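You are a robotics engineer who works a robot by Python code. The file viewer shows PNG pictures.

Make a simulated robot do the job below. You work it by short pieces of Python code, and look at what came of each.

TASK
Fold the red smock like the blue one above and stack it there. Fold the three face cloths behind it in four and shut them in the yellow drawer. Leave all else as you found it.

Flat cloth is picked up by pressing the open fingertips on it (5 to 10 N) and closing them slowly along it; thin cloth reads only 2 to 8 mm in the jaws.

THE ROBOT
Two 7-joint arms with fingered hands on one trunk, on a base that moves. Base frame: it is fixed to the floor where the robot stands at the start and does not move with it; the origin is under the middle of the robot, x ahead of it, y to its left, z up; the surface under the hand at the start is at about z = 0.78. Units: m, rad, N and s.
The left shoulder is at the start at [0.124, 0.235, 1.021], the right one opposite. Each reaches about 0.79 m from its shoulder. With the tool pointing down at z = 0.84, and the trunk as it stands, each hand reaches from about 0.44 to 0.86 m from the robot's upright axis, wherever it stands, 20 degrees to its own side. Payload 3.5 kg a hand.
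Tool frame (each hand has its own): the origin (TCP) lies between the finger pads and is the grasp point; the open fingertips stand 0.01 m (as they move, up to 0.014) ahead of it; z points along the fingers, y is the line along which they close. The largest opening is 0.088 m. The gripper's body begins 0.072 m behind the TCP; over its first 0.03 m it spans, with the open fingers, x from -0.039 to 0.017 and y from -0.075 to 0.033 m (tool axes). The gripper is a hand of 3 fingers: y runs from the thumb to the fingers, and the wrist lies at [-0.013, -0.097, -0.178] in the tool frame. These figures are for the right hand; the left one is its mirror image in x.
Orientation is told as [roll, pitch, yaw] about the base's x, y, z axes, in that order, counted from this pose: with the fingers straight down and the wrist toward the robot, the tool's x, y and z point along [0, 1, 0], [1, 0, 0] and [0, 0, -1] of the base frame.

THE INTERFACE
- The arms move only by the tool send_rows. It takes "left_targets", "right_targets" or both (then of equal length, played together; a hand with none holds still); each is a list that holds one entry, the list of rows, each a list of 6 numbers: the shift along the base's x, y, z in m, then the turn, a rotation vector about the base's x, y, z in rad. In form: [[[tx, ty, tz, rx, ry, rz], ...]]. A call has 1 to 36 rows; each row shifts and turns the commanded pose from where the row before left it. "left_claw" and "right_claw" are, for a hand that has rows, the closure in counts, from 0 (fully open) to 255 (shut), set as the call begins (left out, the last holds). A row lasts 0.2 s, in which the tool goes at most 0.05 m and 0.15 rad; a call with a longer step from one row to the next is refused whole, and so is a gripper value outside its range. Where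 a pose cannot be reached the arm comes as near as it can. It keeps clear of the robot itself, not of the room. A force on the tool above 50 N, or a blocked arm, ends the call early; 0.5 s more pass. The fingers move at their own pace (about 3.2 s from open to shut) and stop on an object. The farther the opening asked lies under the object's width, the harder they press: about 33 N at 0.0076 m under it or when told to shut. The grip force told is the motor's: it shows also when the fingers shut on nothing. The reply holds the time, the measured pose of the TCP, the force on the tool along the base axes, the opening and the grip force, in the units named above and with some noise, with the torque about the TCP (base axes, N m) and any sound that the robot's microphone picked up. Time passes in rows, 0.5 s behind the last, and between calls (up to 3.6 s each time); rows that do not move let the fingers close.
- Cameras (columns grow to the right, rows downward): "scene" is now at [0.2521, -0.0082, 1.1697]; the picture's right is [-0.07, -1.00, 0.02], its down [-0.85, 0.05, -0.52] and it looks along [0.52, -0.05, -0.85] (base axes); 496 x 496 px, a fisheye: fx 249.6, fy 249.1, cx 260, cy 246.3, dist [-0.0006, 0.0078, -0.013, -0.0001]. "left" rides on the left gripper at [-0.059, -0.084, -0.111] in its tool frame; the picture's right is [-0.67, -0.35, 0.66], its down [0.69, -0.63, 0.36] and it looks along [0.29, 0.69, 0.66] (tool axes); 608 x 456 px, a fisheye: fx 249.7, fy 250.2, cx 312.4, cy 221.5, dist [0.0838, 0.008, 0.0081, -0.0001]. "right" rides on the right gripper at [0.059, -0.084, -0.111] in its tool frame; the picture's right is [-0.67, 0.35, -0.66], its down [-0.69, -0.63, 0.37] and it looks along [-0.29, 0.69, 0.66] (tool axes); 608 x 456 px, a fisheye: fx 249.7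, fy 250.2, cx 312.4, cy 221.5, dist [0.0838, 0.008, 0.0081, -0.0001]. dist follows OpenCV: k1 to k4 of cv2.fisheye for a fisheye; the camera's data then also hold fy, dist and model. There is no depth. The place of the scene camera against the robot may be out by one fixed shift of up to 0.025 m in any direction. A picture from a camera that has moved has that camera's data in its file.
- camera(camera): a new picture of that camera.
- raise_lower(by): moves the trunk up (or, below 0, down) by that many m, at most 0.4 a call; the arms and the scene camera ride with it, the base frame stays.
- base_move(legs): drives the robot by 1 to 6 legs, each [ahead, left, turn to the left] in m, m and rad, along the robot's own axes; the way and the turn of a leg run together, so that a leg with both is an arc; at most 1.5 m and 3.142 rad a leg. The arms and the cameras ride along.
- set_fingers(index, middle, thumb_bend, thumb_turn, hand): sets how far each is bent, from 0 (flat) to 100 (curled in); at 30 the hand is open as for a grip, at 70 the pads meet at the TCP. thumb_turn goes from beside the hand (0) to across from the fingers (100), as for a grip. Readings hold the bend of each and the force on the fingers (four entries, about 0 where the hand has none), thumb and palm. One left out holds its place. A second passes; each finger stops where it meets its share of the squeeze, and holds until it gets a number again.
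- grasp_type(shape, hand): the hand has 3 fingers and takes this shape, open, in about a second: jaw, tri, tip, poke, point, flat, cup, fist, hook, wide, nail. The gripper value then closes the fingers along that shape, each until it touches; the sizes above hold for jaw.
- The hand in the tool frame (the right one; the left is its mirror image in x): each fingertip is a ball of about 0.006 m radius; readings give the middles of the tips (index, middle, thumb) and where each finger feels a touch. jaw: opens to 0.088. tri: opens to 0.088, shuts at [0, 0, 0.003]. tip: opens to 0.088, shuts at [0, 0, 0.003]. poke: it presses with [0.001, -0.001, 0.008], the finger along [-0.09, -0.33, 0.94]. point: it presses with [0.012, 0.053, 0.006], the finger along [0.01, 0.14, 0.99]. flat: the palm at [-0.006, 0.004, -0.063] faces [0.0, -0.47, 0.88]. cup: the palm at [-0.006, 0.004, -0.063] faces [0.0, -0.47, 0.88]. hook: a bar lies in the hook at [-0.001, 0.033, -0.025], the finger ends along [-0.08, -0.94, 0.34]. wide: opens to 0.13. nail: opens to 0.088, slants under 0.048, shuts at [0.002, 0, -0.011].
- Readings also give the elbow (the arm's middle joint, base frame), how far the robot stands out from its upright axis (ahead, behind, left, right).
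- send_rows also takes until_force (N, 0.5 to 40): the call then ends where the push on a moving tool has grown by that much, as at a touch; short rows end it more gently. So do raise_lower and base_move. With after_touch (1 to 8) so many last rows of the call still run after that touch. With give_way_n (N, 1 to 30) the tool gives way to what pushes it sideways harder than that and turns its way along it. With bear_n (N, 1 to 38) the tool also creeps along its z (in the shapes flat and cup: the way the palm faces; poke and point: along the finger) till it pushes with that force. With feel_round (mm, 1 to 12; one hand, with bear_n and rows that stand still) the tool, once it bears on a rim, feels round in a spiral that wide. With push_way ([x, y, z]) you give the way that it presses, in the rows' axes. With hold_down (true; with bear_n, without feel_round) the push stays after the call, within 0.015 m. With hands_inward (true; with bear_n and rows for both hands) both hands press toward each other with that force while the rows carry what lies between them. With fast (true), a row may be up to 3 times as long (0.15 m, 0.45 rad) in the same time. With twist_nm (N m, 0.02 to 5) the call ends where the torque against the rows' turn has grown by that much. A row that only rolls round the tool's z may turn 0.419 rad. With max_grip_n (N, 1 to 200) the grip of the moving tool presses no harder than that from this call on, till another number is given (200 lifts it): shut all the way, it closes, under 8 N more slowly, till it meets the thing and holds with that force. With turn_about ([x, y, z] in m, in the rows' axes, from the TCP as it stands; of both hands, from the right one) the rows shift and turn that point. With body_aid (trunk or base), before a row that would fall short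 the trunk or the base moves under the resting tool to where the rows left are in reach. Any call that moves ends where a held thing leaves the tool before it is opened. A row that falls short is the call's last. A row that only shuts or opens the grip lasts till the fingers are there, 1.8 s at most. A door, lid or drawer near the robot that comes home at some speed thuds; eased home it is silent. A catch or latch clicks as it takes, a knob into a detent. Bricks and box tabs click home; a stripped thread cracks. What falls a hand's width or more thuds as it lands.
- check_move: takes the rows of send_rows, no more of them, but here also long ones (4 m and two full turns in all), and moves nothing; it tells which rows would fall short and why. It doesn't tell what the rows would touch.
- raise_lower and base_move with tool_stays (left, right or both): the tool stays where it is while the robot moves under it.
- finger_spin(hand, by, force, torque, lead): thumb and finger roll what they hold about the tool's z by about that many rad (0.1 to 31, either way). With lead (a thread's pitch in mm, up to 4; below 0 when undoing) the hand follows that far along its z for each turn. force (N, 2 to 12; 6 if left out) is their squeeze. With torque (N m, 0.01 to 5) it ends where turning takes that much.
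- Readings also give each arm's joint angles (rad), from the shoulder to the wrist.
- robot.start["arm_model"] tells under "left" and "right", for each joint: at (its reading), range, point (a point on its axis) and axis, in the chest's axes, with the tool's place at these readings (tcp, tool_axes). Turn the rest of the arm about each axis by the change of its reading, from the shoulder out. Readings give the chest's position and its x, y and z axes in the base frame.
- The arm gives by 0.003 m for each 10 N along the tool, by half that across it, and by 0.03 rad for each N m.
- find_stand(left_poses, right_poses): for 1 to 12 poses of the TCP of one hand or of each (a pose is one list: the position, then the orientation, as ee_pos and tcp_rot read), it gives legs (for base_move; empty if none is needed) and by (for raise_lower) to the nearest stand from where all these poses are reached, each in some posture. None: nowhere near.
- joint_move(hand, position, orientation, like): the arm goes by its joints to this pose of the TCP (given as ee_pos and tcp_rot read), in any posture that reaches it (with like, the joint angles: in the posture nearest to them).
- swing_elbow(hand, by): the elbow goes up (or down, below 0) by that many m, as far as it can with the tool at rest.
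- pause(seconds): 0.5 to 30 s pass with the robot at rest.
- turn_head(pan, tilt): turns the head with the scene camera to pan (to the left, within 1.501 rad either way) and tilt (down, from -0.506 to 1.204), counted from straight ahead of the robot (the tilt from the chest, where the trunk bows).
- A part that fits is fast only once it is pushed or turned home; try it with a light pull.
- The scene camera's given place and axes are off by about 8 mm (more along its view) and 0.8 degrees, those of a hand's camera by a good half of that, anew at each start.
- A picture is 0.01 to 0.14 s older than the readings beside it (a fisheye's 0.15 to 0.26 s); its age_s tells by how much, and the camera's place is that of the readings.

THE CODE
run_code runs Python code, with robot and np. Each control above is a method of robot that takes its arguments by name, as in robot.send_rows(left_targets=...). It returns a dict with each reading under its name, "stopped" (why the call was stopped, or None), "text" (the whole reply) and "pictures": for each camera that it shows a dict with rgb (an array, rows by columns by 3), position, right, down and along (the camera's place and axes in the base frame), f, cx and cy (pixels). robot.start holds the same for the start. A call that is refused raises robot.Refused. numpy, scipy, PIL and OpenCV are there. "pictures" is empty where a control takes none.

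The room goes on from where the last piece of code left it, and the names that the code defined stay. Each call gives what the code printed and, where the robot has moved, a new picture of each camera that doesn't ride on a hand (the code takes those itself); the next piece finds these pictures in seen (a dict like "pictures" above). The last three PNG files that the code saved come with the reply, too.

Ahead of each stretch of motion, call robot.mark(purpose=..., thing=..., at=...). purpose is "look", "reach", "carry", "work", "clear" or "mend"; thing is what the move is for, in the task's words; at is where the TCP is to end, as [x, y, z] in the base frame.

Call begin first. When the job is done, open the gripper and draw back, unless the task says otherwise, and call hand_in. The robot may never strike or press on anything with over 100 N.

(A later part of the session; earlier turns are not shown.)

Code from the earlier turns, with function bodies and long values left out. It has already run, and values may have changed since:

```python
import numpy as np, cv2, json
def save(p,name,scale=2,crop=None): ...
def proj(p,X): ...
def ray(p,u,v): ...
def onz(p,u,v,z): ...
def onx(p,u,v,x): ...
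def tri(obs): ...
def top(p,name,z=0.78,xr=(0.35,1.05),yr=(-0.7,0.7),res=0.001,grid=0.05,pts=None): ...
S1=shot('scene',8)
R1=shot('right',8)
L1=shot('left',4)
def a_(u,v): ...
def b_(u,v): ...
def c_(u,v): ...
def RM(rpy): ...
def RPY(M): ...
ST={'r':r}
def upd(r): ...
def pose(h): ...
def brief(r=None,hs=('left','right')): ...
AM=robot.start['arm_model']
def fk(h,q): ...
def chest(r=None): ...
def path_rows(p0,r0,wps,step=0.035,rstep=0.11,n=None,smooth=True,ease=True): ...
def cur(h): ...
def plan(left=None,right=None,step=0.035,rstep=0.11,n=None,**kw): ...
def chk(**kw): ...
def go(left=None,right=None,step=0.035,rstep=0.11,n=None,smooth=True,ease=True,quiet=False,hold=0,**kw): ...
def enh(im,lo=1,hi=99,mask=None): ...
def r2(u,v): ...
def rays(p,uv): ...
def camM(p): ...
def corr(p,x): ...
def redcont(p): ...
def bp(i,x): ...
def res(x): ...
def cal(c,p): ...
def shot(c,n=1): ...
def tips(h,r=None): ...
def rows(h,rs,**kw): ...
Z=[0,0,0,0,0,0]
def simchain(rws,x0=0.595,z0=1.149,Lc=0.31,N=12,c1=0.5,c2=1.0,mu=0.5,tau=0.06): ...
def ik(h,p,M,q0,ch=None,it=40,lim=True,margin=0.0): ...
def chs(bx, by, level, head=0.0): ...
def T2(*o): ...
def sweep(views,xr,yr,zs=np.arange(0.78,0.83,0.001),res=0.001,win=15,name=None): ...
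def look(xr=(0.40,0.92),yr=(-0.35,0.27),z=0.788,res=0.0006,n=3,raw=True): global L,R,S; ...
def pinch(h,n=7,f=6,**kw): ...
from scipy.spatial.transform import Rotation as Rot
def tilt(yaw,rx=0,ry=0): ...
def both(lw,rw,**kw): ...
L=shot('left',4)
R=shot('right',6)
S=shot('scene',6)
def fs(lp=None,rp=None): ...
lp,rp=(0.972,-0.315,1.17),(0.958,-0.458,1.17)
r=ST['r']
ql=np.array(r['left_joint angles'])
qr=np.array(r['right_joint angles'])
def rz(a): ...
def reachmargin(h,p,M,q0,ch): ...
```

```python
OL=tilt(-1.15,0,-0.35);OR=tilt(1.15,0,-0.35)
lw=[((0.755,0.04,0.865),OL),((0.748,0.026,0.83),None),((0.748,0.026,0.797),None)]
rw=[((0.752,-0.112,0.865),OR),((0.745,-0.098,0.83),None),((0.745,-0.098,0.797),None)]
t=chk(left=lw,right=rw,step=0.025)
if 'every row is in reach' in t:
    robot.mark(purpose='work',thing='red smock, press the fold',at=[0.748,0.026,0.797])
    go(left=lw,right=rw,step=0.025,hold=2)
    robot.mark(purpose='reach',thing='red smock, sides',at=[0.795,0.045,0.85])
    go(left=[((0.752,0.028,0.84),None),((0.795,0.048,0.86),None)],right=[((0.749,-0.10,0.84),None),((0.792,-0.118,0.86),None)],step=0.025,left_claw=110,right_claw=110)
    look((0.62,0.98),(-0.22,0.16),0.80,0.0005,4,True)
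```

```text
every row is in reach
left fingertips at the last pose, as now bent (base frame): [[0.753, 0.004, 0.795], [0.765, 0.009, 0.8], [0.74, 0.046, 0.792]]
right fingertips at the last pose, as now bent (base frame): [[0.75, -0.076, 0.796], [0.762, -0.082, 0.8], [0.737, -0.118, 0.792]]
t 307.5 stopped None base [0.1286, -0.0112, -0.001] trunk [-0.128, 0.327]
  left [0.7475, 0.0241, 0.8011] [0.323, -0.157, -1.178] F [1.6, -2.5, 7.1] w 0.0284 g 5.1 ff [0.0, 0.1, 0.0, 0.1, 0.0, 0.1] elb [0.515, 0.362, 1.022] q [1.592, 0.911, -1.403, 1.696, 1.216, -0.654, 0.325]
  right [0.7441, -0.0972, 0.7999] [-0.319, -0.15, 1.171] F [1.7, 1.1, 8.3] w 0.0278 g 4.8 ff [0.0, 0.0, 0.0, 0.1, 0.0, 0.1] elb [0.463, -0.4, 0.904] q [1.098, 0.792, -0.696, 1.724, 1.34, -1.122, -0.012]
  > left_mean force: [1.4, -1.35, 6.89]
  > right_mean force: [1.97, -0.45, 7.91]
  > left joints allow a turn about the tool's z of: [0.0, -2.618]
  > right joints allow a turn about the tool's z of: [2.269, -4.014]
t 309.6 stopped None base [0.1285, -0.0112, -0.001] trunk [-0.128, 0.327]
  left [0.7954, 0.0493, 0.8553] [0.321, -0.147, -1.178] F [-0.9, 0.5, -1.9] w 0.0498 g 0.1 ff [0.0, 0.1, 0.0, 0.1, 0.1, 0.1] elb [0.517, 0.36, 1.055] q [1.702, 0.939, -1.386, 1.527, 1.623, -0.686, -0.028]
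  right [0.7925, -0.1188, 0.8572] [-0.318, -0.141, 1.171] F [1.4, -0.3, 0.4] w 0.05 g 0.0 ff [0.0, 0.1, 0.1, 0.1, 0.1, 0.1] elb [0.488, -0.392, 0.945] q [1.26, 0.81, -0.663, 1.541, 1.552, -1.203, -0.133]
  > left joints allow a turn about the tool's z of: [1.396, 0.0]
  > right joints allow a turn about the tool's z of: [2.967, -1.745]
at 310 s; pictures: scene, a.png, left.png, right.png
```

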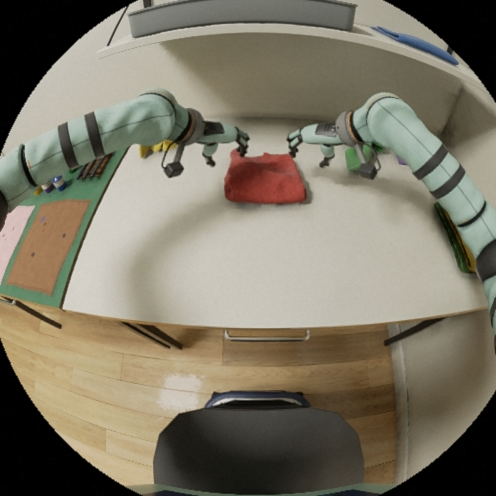

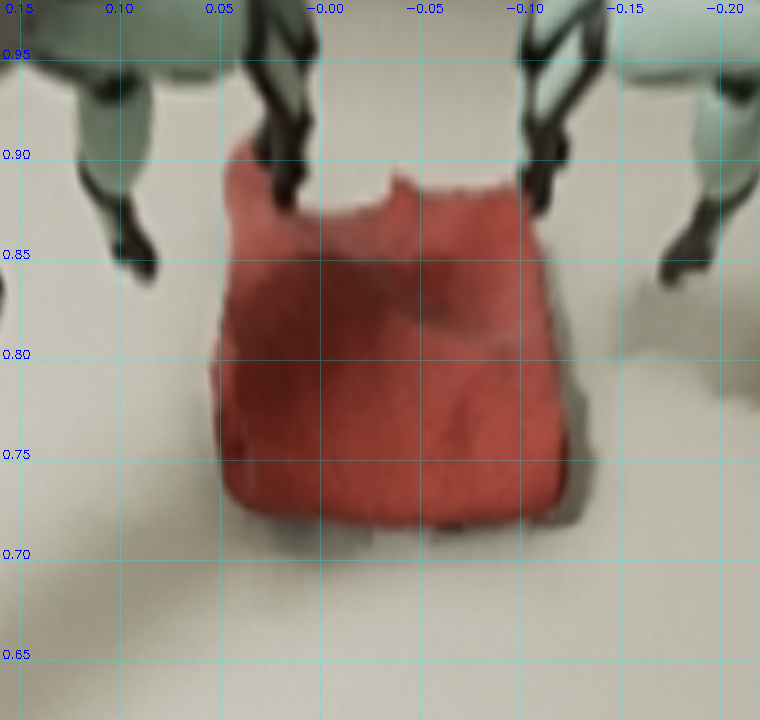

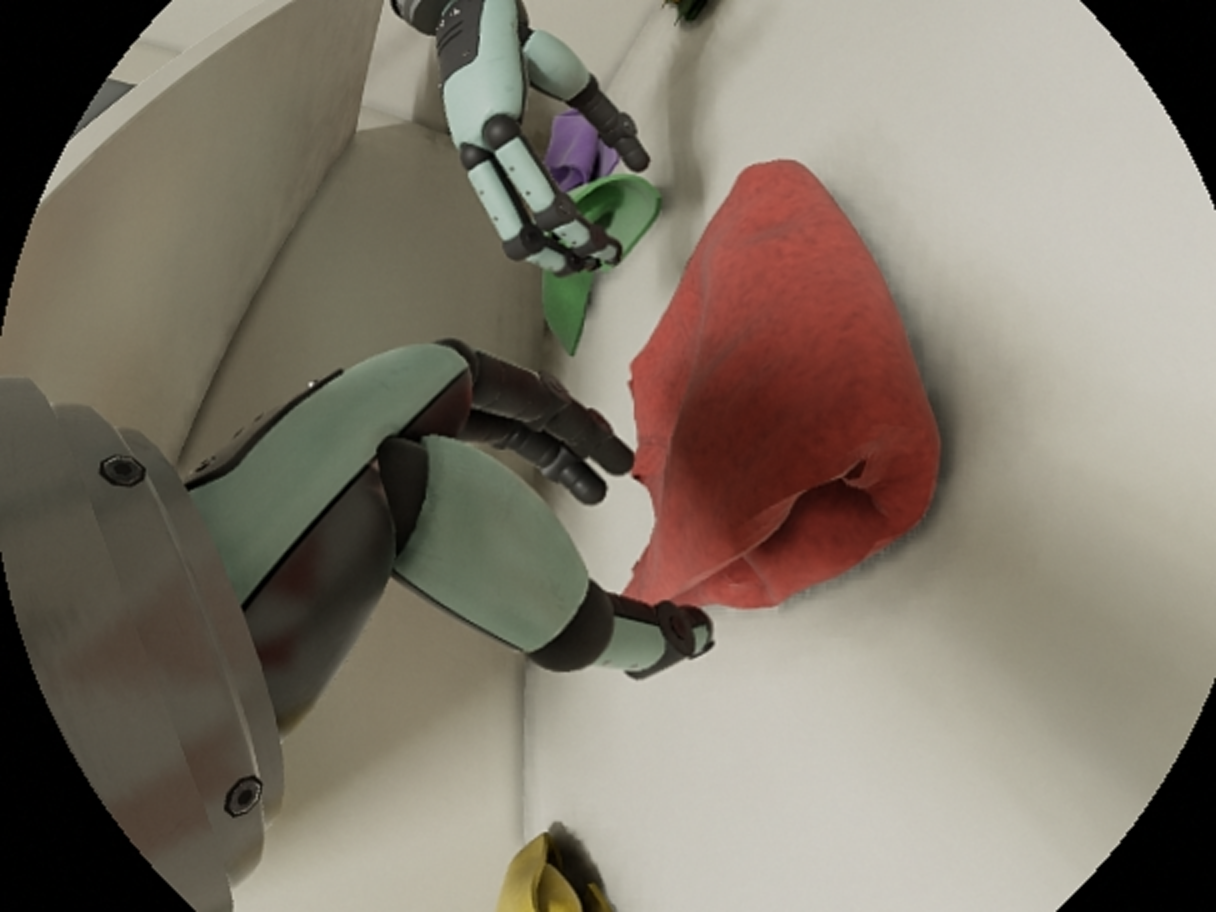

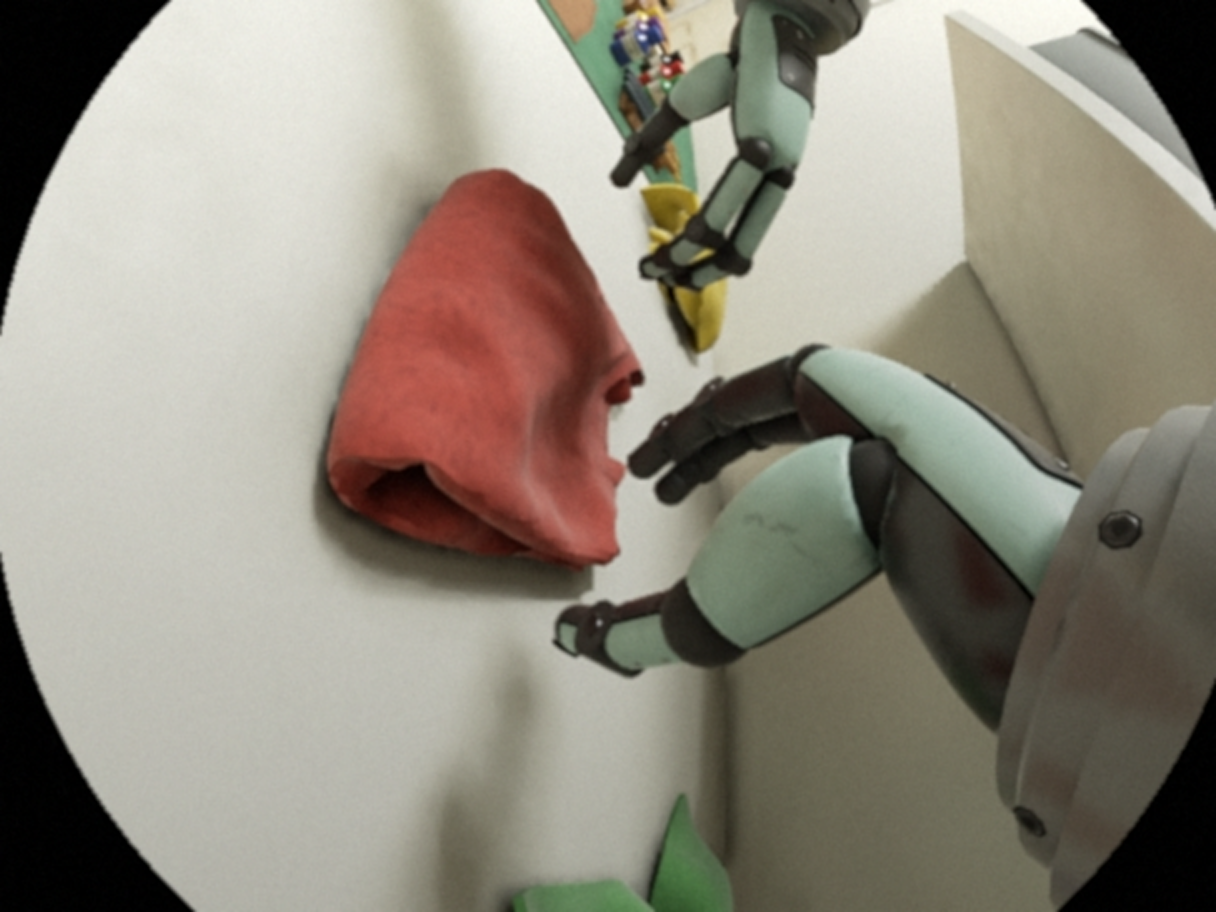

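```python
print(T2((L,835,470,2),(R,497,172,2)),T2((R,415,458,2),(L,780,162,2)))
print('left bottom edge',[onz(L,u/2,v/2,0.783).round(3) for u,v in ((720,607),(775,606),(830,578),(890,545),(925,515))])
print('right bottom edge',[onz(R,u/2,v/2,0.783).round(3) for u,v in ((345,505),(420,540),(470,553),(530,558),(580,570))])
print(tips('left'),tips('right'))
```

```text
(array([0.7419, 0.0381, 0.819 ]), array([0.0027, 0.0027])) (array([ 0.7351, -0.1121,  0.8164]), array([0.0113, 0.0113]))
left bottom edge [array([0.844, 0.052, 0.783]), array([0.811, 0.059, 0.783]), array([0.782, 0.056, 0.783]), array([0.755, 0.053, 0.783]), array([0.739, 0.049, 0.783])]
right bottom edge [array([ 0.748, -0.12 ,  0.783]), array([ 0.781, -0.12 ,  0.783]), array([ 0.807, -0.116,  0.783]), array([ 0.844, -0.106,  0.783]), array([ 0.886, -0.1  ,  0.783])]
[[0.80382527 0.01896093 0.85587067]
 [0.81563036 0.02501083 0.8603694 ]
 [0.78474746 0.07863917 0.84742116]] [[ 0.80159752 -0.08941526  0.85574314]
 [ 0.81378137 -0.09451151  0.86109777]
 [ 0.78072225 -0.14794895  0.85024492]]
at 310 s; pictures: none, as the robot has not moved
```

```python
def pinchv(h,n=9,f=6,**kw):
    hs=[h] if h in('left','right') else ['left','right']
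    return rows(h,[Z]*n,bear_n=f,push_way=[0,0,-1],**{k+'_claw':255 for k in hs},**kw)
robot.mark(purpose='reach',thing='red smock, sides',at=[0.793,0.041,0.796])
go(left=[((0.793,0.043,0.82),None),((0.793,0.041,0.7945),None)],right=[((0.79,-0.105,0.82),None),((0.79,-0.103,0.7945),None)],step=0.018)
pinchv('both',n=11)
robot.mark(purpose='carry',thing='red smock',at=[0.76,0.041,0.88])
go(left=[((0.79,0.041,0.83),None),((0.76,0.041,0.88),None)],right=[((0.787,-0.103,0.83),None),((0.757,-0.103,0.88),None)],step=0.018)
look((0.62,0.98),(-0.22,0.16),0.87,0.0005,4,True)
```

```text
t 311.0 stopped None base [0.1285, -0.0112, -0.001] trunk [-0.128, 0.327]
  left [0.7921, 0.0415, 0.7971] [0.323, -0.154, -1.176] F [0.5, 0.6, 4.3] w 0.0498 g 0.1 ff [0.1, 0.1, 0.0, 0.1, 0.0, 0.1] elb [0.52, 0.35, 1.025] q [1.614, 0.871, -1.431, 1.485, 1.464, -0.569, 0.003]
  right [0.7897, -0.1029, 0.795] [-0.32, -0.143, 1.171] F [2.4, -0.3, 3.4] w 0.05 g 0.0 ff [0.1, 0.0, 0.0, 0.0, 1.2, 0.1] elb [0.48, -0.378, 0.912] q [1.169, 0.728, -0.698, 1.494, 1.419, -1.084, -0.194]
  > right_touch: [-, -, [0.0042, -0.0358, 0.0102]]
  > left joints allow a turn about the tool's z of: [0.0, 0.0]
  > right joints allow a turn about the tool's z of: [2.618, -1.571]
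t 316.3 stopped None base [0.1286, -0.0112, -0.001] trunk [-0.128, 0.327]
  left [0.7924, 0.0381, 0.797] [0.319, -0.154, -1.176] F [0.4, -7.3, 5.1] w 0.0 g 32.6 ff [0.0, 0.0, 0.0, 0.1, 0.0, 0.0] elb [0.521, 0.348, 1.024] q [1.614, 0.862, -1.429, 1.478, 1.466, -0.569, 0.005]
  right [0.7895, -0.1019, 0.7948] [-0.319, -0.148, 1.175] F [0.7, 4.5, 5.5] w 0.0 g 33.0 ff [0.1, 0.1, 0.1, 0.0, 0.0, 0.0] elb [0.48, -0.378, 0.911] q [1.168, 0.724, -0.698, 1.492, 1.419, -1.079, -0.201]
  > left_mean force: [0.04, -3.55, 5.5]
  > right_mean force: [1.18, 2.64, 5.46]
  > left joints allow a turn about the tool's z of: [0.0, 0.0]
  > right joints allow a turn about the tool's z of: [2.618, -1.571]
t 318.3 stopped None base [0.1285, -0.0112, -0.001] trunk [-0.128, 0.327]
  left [0.7604, 0.0438, 0.8764] [0.321, -0.145, -1.176] F [0.3, -1.9, -2.3] w 0.0 g 33.3 ff [0.0, 0.0, 0.0, 0.0, 0.0, 0.0] elb [0.508, 0.374, 1.073] q [1.742, 1.007, -1.395, 1.703, 1.524, -0.73, 0.176]
  right [0.7574, -0.1038, 0.8761] [-0.318, -0.143, 1.171] F [1.7, 2.6, 0.4] w 0.0 g 33.4 ff [0.1, 0.0, 0.0, 0.1, 0.0, 0.1] elb [0.483, -0.403, 0.953] q [1.258, 0.857, -0.677, 1.714, 1.524, -1.246, 0.044]
  > left joints allow a turn about the tool's z of: [4.014, -1.92]
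  > right joints allow a turn about the tool's z of: [2.618, -4.014]
at 319 s; pictures: scene, a.png, left.png, right.png
```

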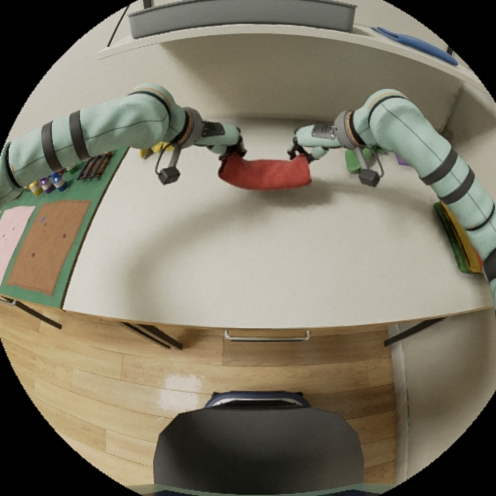

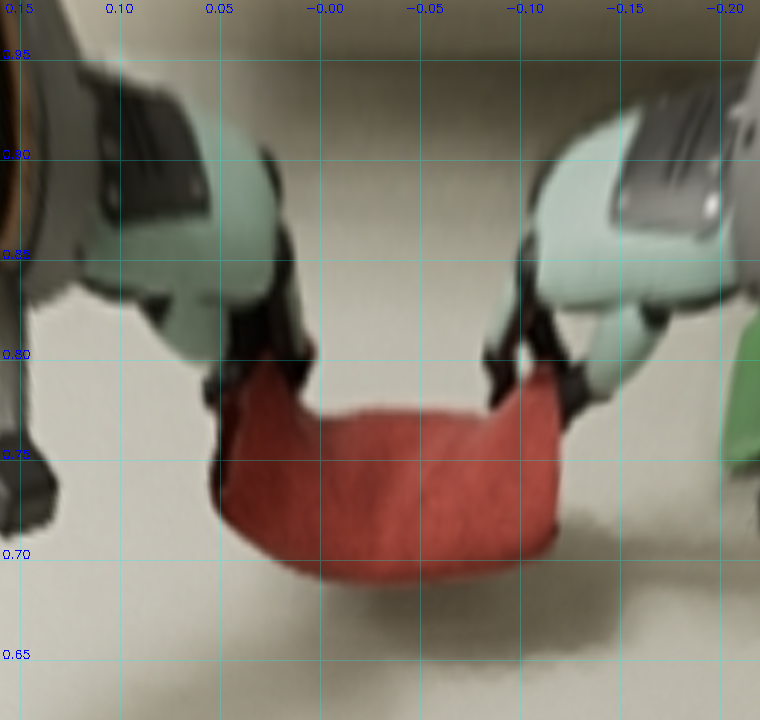

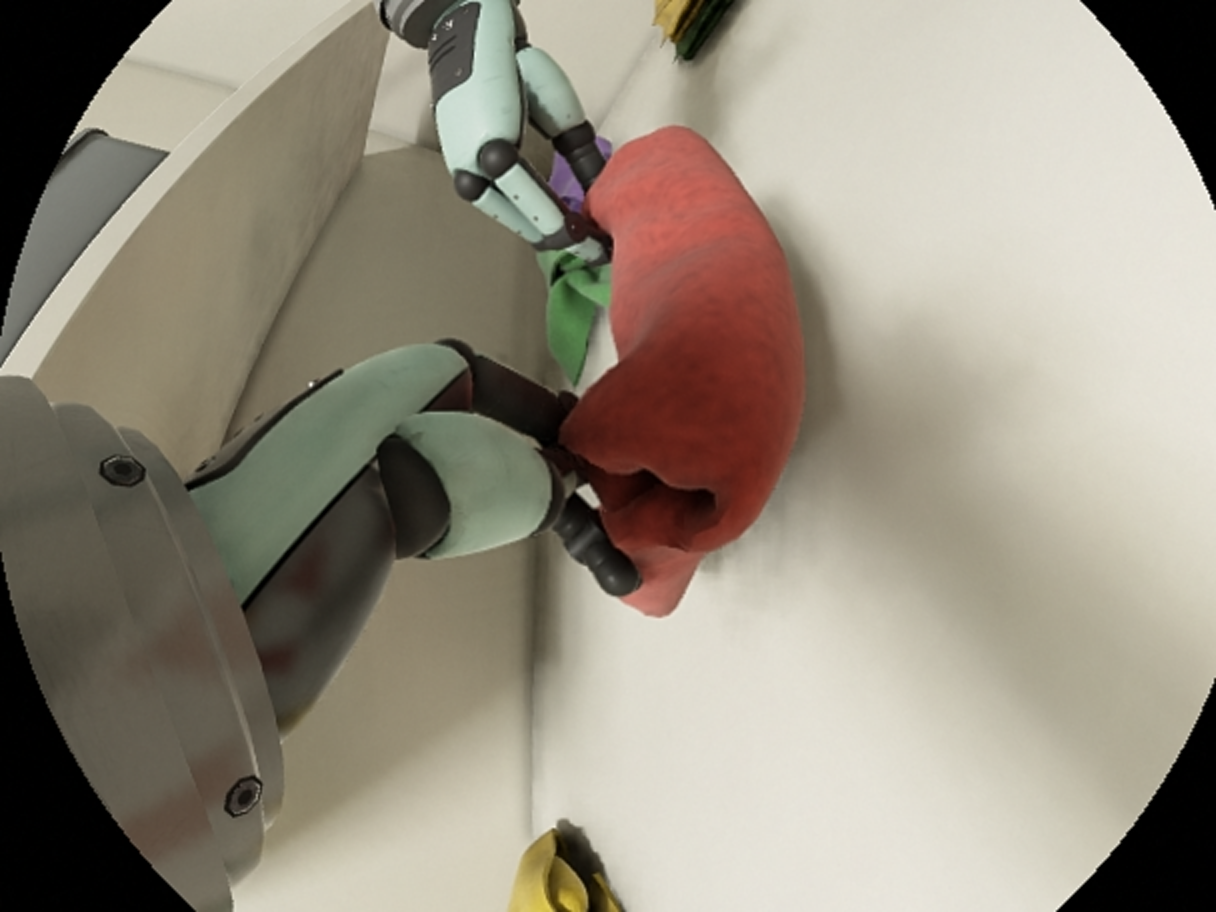

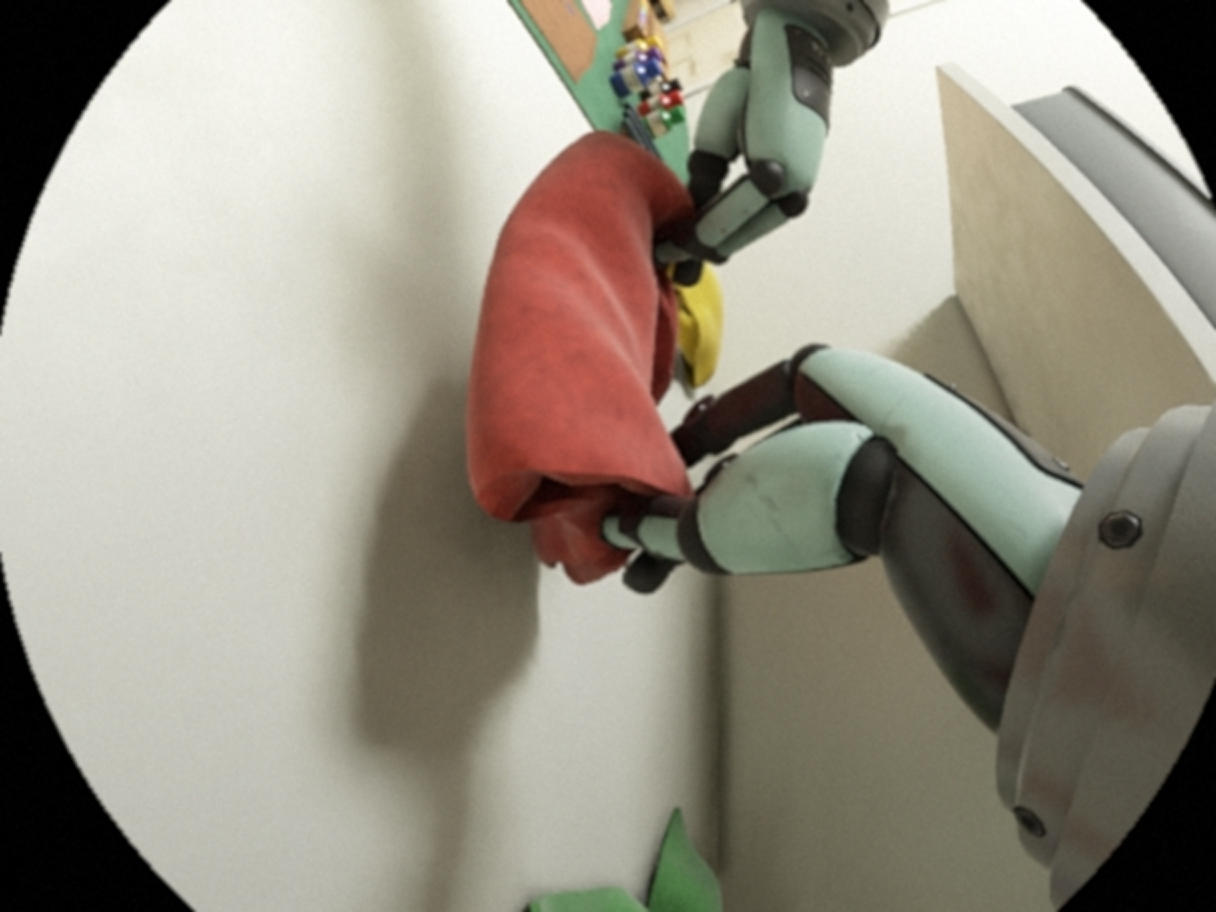

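```python
def ony(p,u,v,y):
    d=ray(p,u,v);d=d[1] if isinstance(d,tuple) else d
    o=np.array(p['position']);return (o+d*(y-o[1])/d[1]).round(3)
for y in (0.02,0.035,0.05): print('L far corner',ony(L,655/2,612/2,y))
for y in (-0.09,-0.10,-0.11): print('R far corner',ony(R,585/2,580/2,y),ony(R,545/2,562/2,y))
print('R fold corner',ony(R,500/2,518/2,-0.115),'L fold',ony(L,735/2,540/2,0.05))
r=ST['r'];ql=np.array(r['left_joint angles']);qr=np.array(r['right_joint angles'])
# carry pose in robot frame
for ahead,zt,lev in ((0.56,1.27,0.27),(0.62,1.29,0.27),(0.66,1.29,0.27)):
    ch=chs(0,0,lev,0)
    b=reachmargin('right',(ahead,-0.092,zt),RM(OR),qr,ch);a=reachmargin('left',(ahead,0.055,zt),RM(OL),ql,ch)
    e=b[2][3]
    print(ahead,zt,lev,a[1].round(4),b[1].round(4),'elb',e.round(3),'world',[(np.array([bx,by,0])+rz(hd)@e).round(3) for bx,by,hd in ((0.28,-0.22,-0.19),(0.29,-0.18,-0.25))],b[0].round(2))
for bx,by,hd in ((0.28,-0.22,-0.19),(0.29,-0.18,-0.25),(0.30,-0.21,-0.2)):
  for lev in (0.22,0.27):
    ch=chs(bx,by,lev,hd)
    for dx,z,pit in ((0.045,1.23,-0.65),(0.045,1.23,-0.5),(0,1.165,-0.35)):
        a=reachmargin('left',(0.967+dx,-0.315,z),rz(-0.09)@RM(tilt(-1.15,0,pit)),ql,ch)
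        b=reachmargin('right',(0.953+dx,-0.458,z),rz(-0.09)@RM(tilt(1.15,0,pit)),qr,ch)
        print(bx,by,hd,lev,dx,pit,'L e%.3f q4 %.2f'%(a[1],a[0][3]),'R e%.3f q4 %.2f'%(b[1],b[0][3]),'Relb',b[2][3].round(2),'Rwr',b[2][5].round(2))
```

```text
L far corner [0.931 0.02  0.758]
L far corner [0.87  0.035 0.799]
L far corner [0.809 0.05  0.839]
R far corner [ 0.852 -0.09   0.805] [ 0.819 -0.09   0.803]
R far corner [ 0.822 -0.1    0.825] [ 0.794 -0.1    0.824]
R far corner [ 0.793 -0.11   0.846] [ 0.769 -0.11   0.845]
R fold corner [ 0.723 -0.115  0.866] L fold [0.727 0.05  0.867]
0.56 1.27 0.27 0.0 0.0001 elb [ 0.319 -0.366  1.264] world [array([ 0.524, -0.639,  1.264]), array([ 0.509, -0.613,  1.264])] [ 1.63  0.88 -0.71  1.46  2.01 -1.59  0.17]
0.62 1.29 0.27 0.0 0.0 elb [ 0.334 -0.315  1.285] world [array([ 0.549, -0.592,  1.285]), array([ 0.536, -0.568,  1.285])] [ 1.74  0.73 -0.72  1.05  2.01 -1.62 -0.06]
0.66 1.29 0.27 0.0 0.0001 elb [ 0.339 -0.268  1.301] world [array([ 0.563, -0.547,  1.301]), array([ 0.552, -0.524,  1.301])] [ 1.84  0.59 -0.71  0.68  1.99 -1.61 -0.28]
0.28 -0.22 -0.19 0.22 0.045 -0.65 L e0.000 q4 0.72 R e0.000 q4 0.20 Relb [ 0.59 -0.5   1.26] Rwr [ 0.86 -0.54  1.35]
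0.28 -0.22 -0.19 0.22 0.045 -0.5 L e0.004 q4 0.13 R e0.026 q4 0.08 Relb [ 0.59 -0.53  1.26] Rwr [ 0.86 -0.54  1.36]
0.28 -0.22 -0.19 0.22 0 -0.35 L e0.000 q4 0.85 R e0.000 q4 0.59 Relb [ 0.59 -0.55  1.21] Rwr [ 0.86 -0.54  1.32]
0.28 -0.22 -0.19 0.27 0.045 -0.65 L e0.000 q4 0.66 R e0.008 q4 0.08 Relb [ 0.58 -0.51  1.27] Rwr [ 0.85 -0.54  1.35]
0.28 -0.22 -0.19 0.27 0.045 -0.5 L e0.012 q4 0.08 R e0.030 q4 0.08 Relb [ 0.57 -0.53  1.29] Rwr [ 0.85 -0.54  1.36]
0.28 -0.22 -0.19 0.27 0 -0.35 L e0.000 q4 0.76 R e0.000 q4 0.40 Relb [ 0.58 -0.53  1.25] Rwr [ 0.86 -0.54  1.32]
0.29 -0.18 -0.25 0.22 0.045 -0.65 L e0.000 q4 0.80 R e0.015 q4 0.08 Relb [ 0.59 -0.5   1.24] Rwr [ 0.85 -0.53  1.35]
0.29 -0.18 -0.25 0.22 0.045 -0.5 L e0.000 q4 0.41 R e0.034 q4 0.08 Relb [ 0.58 -0.51  1.26] Rwr [ 0.85 -0.53  1.35]
0.29 -0.18 -0.25 0.22 0 -0.35 L e0.000 q4 0.92 R e0.000 q4 0.29 Relb [ 0.59 -0.5   1.23] Rwr [ 0.86 -0.54  1.32]
0.29 -0.18 -0.25 0.27 0.045 -0.65 L e0.000 q4 0.75 R e0.021 q4 0.08 Relb [ 0.57 -0.5   1.27] Rwr [ 0.84 -0.53  1.34]
0.29 -0.18 -0.25 0.27 0.045 -0.5 L e0.000 q4 0.20 R e0.039 q4 0.08 Relb [ 0.56 -0.5   1.29] Rwr [ 0.84 -0.53  1.35]
0.29 -0.18 -0.25 0.27 0 -0.35 L e0.000 q4 0.84 R e0.012 q4 0.10 Relb [ 0.57 -0.5   1.25] Rwr [ 0.85 -0.54  1.32]
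0.3 -0.21 -0.2 0.22 0.045 -0.65 L e0.000 q4 0.90 R e0.000 q4 0.64 Relb [ 0.61 -0.55  1.22] Rwr [ 0.86 -0.54  1.35]
0.3 -0.21 -0.2 0.22 0.045 -0.5 L e0.000 q4 0.60 R e0.013 q4 0.08 Relb [ 0.61 -0.52  1.25] Rwr [ 0.87 -0.54  1.37]
0.3 -0.21 -0.2 0.22 0 -0.35 L e0.000 q4 1.00 R e0.000 q4 0.79 Relb [ 0.6  -0.57  1.2 ] Rwr [ 0.86 -0.54  1.32]
0.3 -0.21 -0.2 0.27 0.045 -0.65 L e0.000 q4 0.86 R e0.000 q4 0.55 Relb [ 0.59 -0.54  1.25] Rwr [ 0.86 -0.54  1.35]
0.3 -0.21 -0.2 0.27 0.045 -0.5 L e0.000 q4 0.54 R e0.018 q4 0.08 Relb [ 0.59 -0.52  1.28] Rwr [ 0.87 -0.54  1.36]
0.3 -0.21 -0.2 0.27 0 -0.35 L e0.000 q4 0.94 R e0.000 q4 0.69 Relb [ 0.59 -0.56  1.23] Rwr [ 0.86 -0.54  1.32]
at 319 s; pictures: none, as the robot has not moved
```

```python
robot.mark(purpose='carry',thing='red smock',at=[0.75,0.044,1.305])
r=upd(robot.raise_lower(by=0.10));brief(r)
lw=[((0.705,0.043,1.07),None),((0.70,0.043,1.22),tilt(-1.15,0,-0.42)),((0.755,0.043,1.305),tilt(-1.15,0,-0.5))]
rw=[((0.702,-0.103,1.07),None),((0.697,-0.103,1.22),tilt(1.15,0,-0.42)),((0.752,-0.103,1.305),tilt(1.15,0,-0.5))]
t=chk(left=lw,right=rw)
if 'every row is in reach' in t:
    r=go(left=lw,right=rw)
    print(r['stands out'])
    S=shot('scene',3);L=shot('left',1);R=shot('right',3)
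    save(S,'a.png',2);save(L,'left.png',2);save(R,'right.png',2)
```

```text
t 320.4 stopped None base [0.1285, -0.0112, -0.001] trunk [-0.228, 0.227]
  left [0.7614, 0.0439, 0.9745] [0.314, -0.143, -1.176] F [-1.4, -3.5, -2.4] w 0.0 g 32.9 ff [0.1, 0.1, 0.0, 0.1, 0.1, 0.0] elb [0.475, 0.35, 1.125] q [1.398, 0.798, -1.091, 1.454, 1.587, -0.909, -0.059]
  right [0.7589, -0.1038, 0.9741] [-0.312, -0.143, 1.173] F [0.6, 3.6, 1.1] w 0.0 g 32.9 ff [0.0, 0.0, 0.0, 0.0, 0.0, 0.1] elb [0.455, -0.383, 1.079] q [1.21, 0.764, -0.787, 1.473, 1.574, -1.122, -0.145]
every row is in reach
left fingertips at the last pose, as now bent (base frame): [[0.752, 0.034, 1.306], [0.755, 0.055, 1.313], [0.76, 0.017, 1.326]]
right fingertips at the last pose, as now bent (base frame): [[0.755, -0.087, 1.306], [0.753, -0.114, 1.312], [0.75, -0.1, 1.306]]
t 323.3 stopped None base [0.1285, -0.0112, -0.001] trunk [-0.228, 0.227]
  left [0.7537, 0.0429, 1.3065] [0.464, -0.195, -1.194] F [1.0, -2.0, -4.0] w 0.0 g 32.9 ff [0.0, 0.0, 0.0, 0.0, 0.0, 0.0] elb [0.467, 0.303, 1.292] q [1.979, 0.803, -0.939, 1.134, 2.016, -1.429, -0.024]
  right [0.7505, -0.1026, 1.3071] [-0.461, -0.197, 1.196] F [1.3, 2.4, -0.4] w 0.0 g 33.0 ff [0.0, 0.0, 0.0, 0.1, 0.0, 0.1] elb [0.468, -0.338, 1.267] q [1.869, 0.805, -0.716, 1.159, 1.974, -1.588, -0.023]
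  > left joints allow a turn about the tool's z of: [0.524, -2.443]
  > right joints allow a turn about the tool's z of: [2.618, -0.524]
[0.64, 0.26, 0.39, 0.4]
at 324 s; pictures: scene, a.png, left.png, right.png
```

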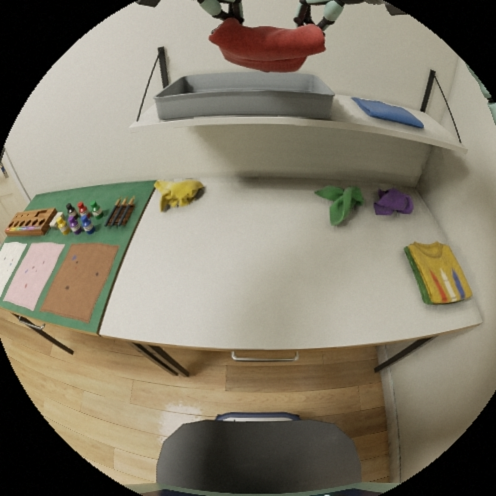

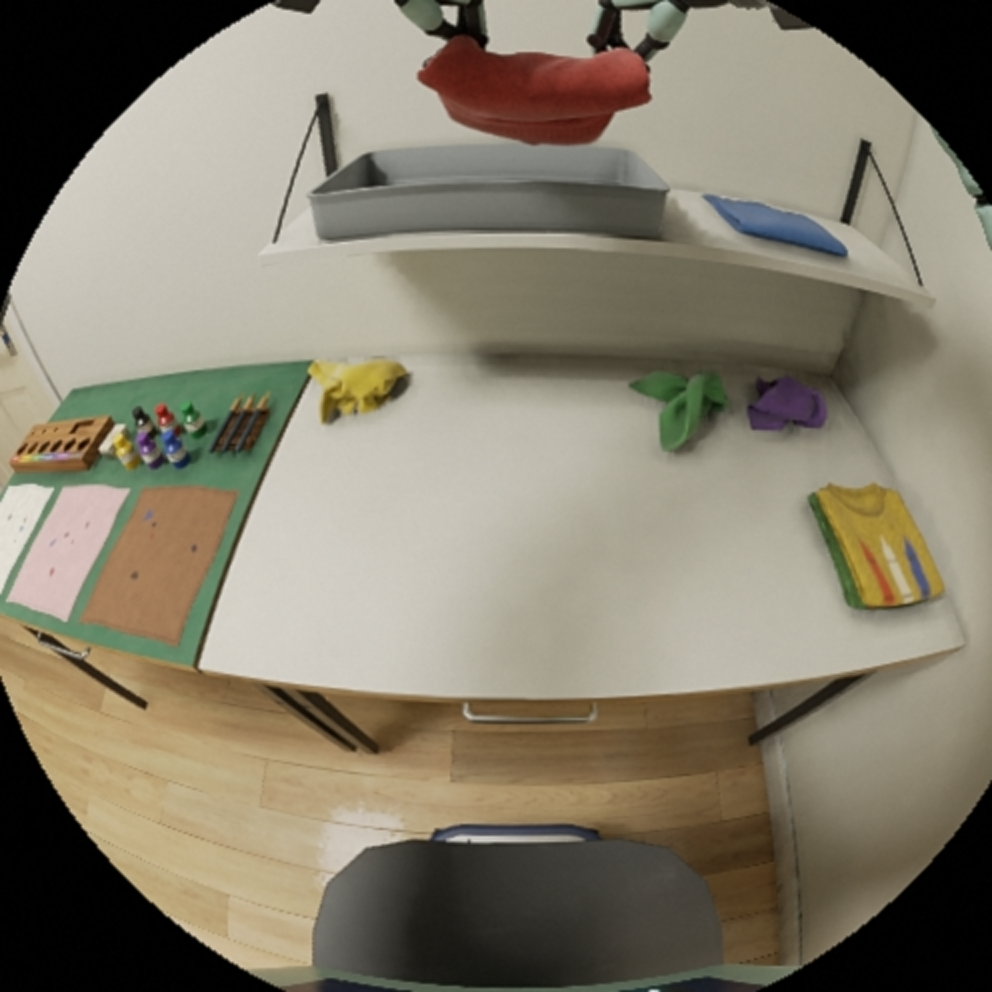

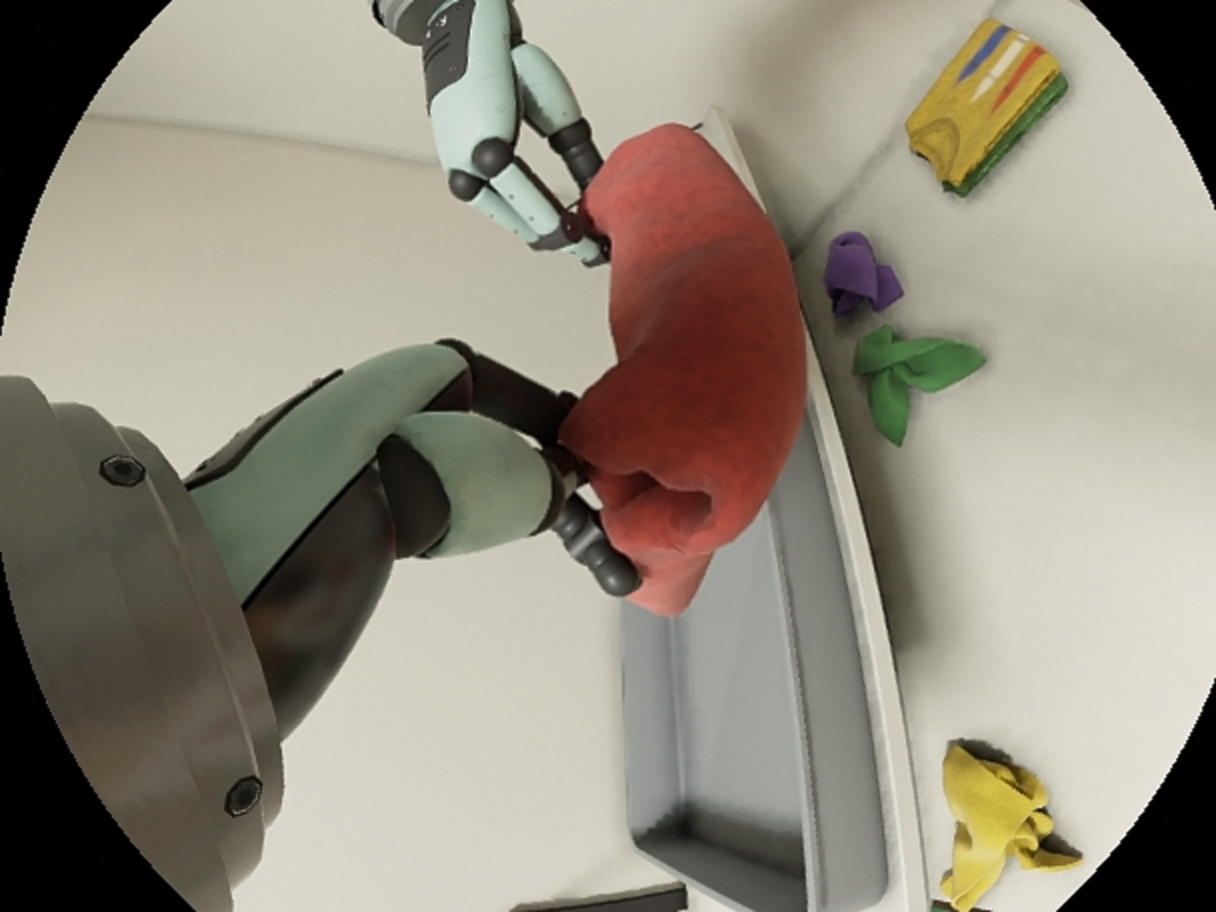

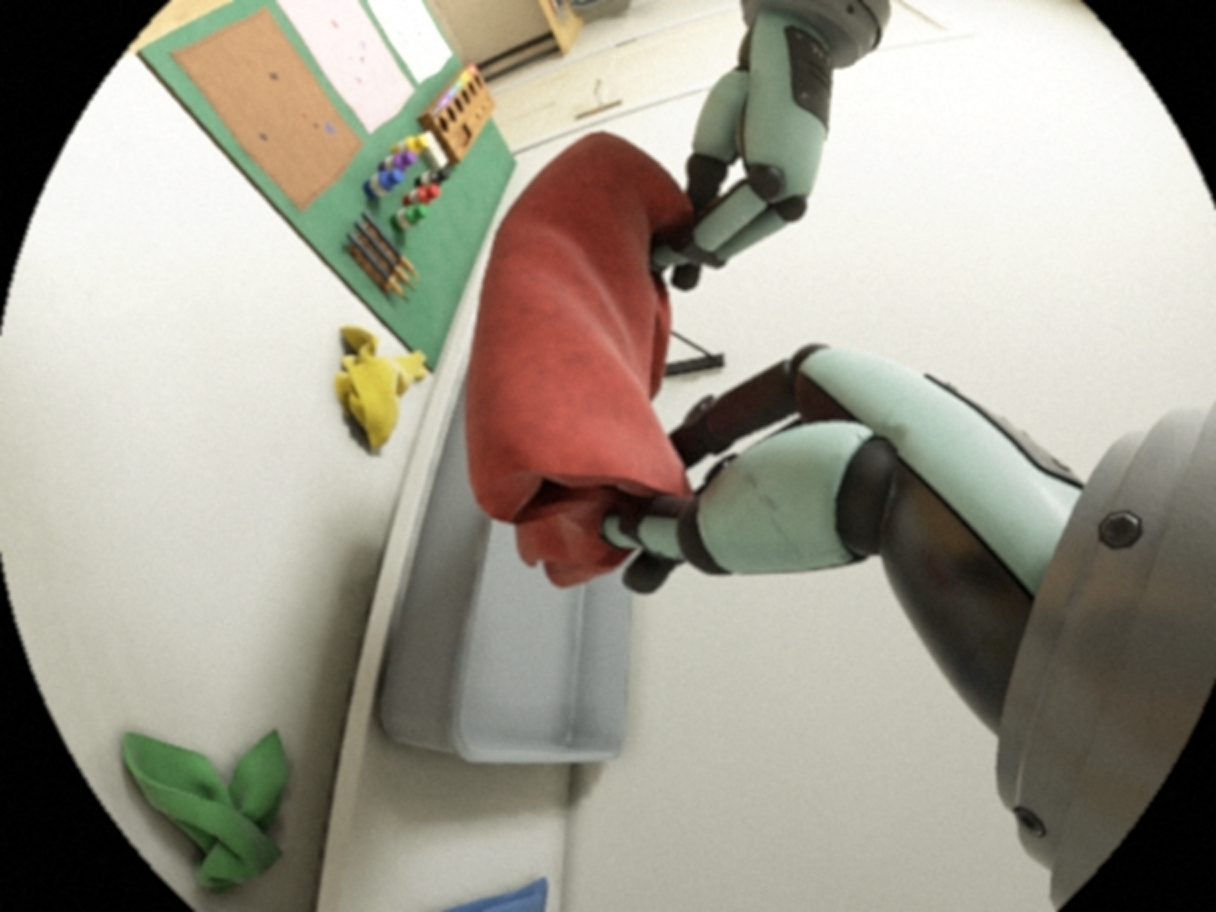

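```python
print('table corner',onz(S,962/2,645/2,0.781).round(3),'back corner',onz(S,835/2,375/2,0.781).round(3),'skirting',onz(S,765/2,800/2,0).round(3),onz(S,788/2,800/2,0.08).round(3))
r=ST['r'];ql=np.array(r['left_joint angles']);qr=np.array(r['right_joint angles'])
print(r['chest position'],r['chest axes'],chs(0.1285,-0.0112,0.228))
c,C=chest();c0=c-np.array([0.1285,-0.0112,0])
for bx,by,hd in ((0.28,-0.205,-0.15),(0.28,-0.215,-0.12),(0.28,-0.23,-0.10),(0.285,-0.21,-0.14)):
    ch=(np.array([bx,by,0])+rz(hd)@c0,rz(hd)@C)
    print(bx,by,hd,'drive elbow',(np.array([bx,by,0])+rz(hd)@np.array([0.34,-0.327,0])).round(3))
    for dx,z,pit in ((0.02,1.22,-0.55),(0,1.165,-0.38)):
        a=reachmargin('left',(0.962+dx,-0.315,z),rz(-0.09)@RM(tilt(-1.15,0,pit)),ql,ch)
        b=reachmargin('right',(0.948+dx,-0.458,z),rz(-0.09)@RM(tilt(1.15,0,pit)),qr,ch)
        print('   ',dx,pit,'L e%.3f q4 %.2f'%(a[1],a[0][3]),'R e%.3f q4 %.2f'%(b[1],b[0][3]),'Relb',b[2][3].round(2),'Rwr',b[2][5].round(2))
```

```text
table corner [ 0.459 -0.688  0.781] back corner [ 1.101 -0.727  0.781] skirting [ 0.349 -0.677  0.   ] [ 0.332 -0.704  0.08 ]
[0.1434, -0.0094, 1.1509] [[0.9901, -0.0074, -0.1405], [0.0075, 1.0, 0.0001], [0.1405, -0.0012, 0.9901]] (array([ 0.14214106, -0.0112    ,  1.14872185]), array([[ 0.98883038,  0.        ,  0.14904523],
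       [ 0.        ,  1.        ,  0.        ],
       [-0.14904523,  0.        ,  0.98883038]]))
0.28 -0.205 -0.15 drive elbow [ 0.567 -0.579  0.   ]
    0.02 -0.55 L e0.000 q4 0.74 R e0.000 q4 0.72 Relb [ 0.59 -0.56  1.22] Rwr [ 0.84 -0.54  1.36]
    0 -0.38 L e0.000 q4 0.81 R e0.000 q4 0.80 Relb [ 0.59 -0.57  1.2 ] Rwr [ 0.85 -0.54  1.32]
0.28 -0.215 -0.12 drive elbow [ 0.578 -0.58   0.   ]
    0.02 -0.55 L e0.000 q4 0.70 R e0.000 q4 0.82 Relb [ 0.6  -0.57  1.22] Rwr [ 0.84 -0.54  1.36]
    0 -0.38 L e0.000 q4 0.77 R e0.000 q4 0.88 Relb [ 0.59 -0.59  1.2 ] Rwr [ 0.85 -0.54  1.32]
0.28 -0.23 -0.1 drive elbow [ 0.586 -0.589  0.   ]
    0.02 -0.55 L e0.000 q4 0.71 R e0.000 q4 0.88 Relb [ 0.6  -0.59  1.21] Rwr [ 0.84 -0.54  1.36]
    0 -0.38 L e0.000 q4 0.78 R e0.000 q4 0.95 Relb [ 0.6  -0.6   1.19] Rwr [ 0.85 -0.54  1.32]
0.285 -0.21 -0.14 drive elbow [ 0.576 -0.581  0.   ]
    0.02 -0.55 L e0.000 q4 0.78 R e0.000 q4 0.81 Relb [ 0.59 -0.57  1.22] Rwr [ 0.84 -0.54  1.36]
    0 -0.38 L e0.000 q4 0.85 R e0.000 q4 0.88 Relb [ 0.59 -0.58  1.2 ] Rwr [ 0.85 -0.54  1.32]
at 324 s; pictures: none, as the robot has not moved
```

```python
def leg(bx,by,hd):
    x,y,h=ST['r']['robot x, y, heading'];dh=hd-h
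    d=np.array([bx-x,by-y,0]);k=1 if abs(dh)<1e-6 else (dh/2)/np.sin(dh/2)
    v=rz(-(h+dh/2))@d*k;return [float(v[0]),float(v[1]),float(dh)]
lg=leg(0.28,-0.21,-0.135);print(lg)
robot.mark(purpose='carry',thing='red smock',at=[0.90,-0.31,1.305])
r=upd(robot.base_move(legs=[lg]));brief(r)
S=shot('scene',4);L=shot('left',2);R=shot('right',4)
save(S,'a.png',2);save(L,'left.png',2);save(R,'right.png',2)
```

```text
[0.16478110724094366, -0.18818725288592333, -0.134]
t 326.5 stopped None base [0.2783, -0.2054, -0.142] trunk [-0.228, 0.227]
  left [0.9055, -0.2388, 1.306] [0.468, -0.197, -1.328] F [2.2, -1.4, -3.3] w 0.0 g 33.1 ff [0.0, 0.1, 0.0, 0.1, 0.1, 0.1] elb [0.655, 0.058, 1.292] q [1.979, 0.805, -0.939, 1.14, 2.011, -1.426, -0.023]
  right [0.8827, -0.3828, 1.3067] [-0.462, -0.199, 1.059] F [2.4, 1.9, 1.5] w 0.0 g 33.2 ff [0.1, 0.0, 0.0, 0.0, 0.0, 0.0] elb [0.57, -0.578, 1.267] q [1.868, 0.808, -0.716, 1.164, 1.97, -1.585, -0.023]
at 327 s; pictures: scene, a.png, left.png, right.png
```

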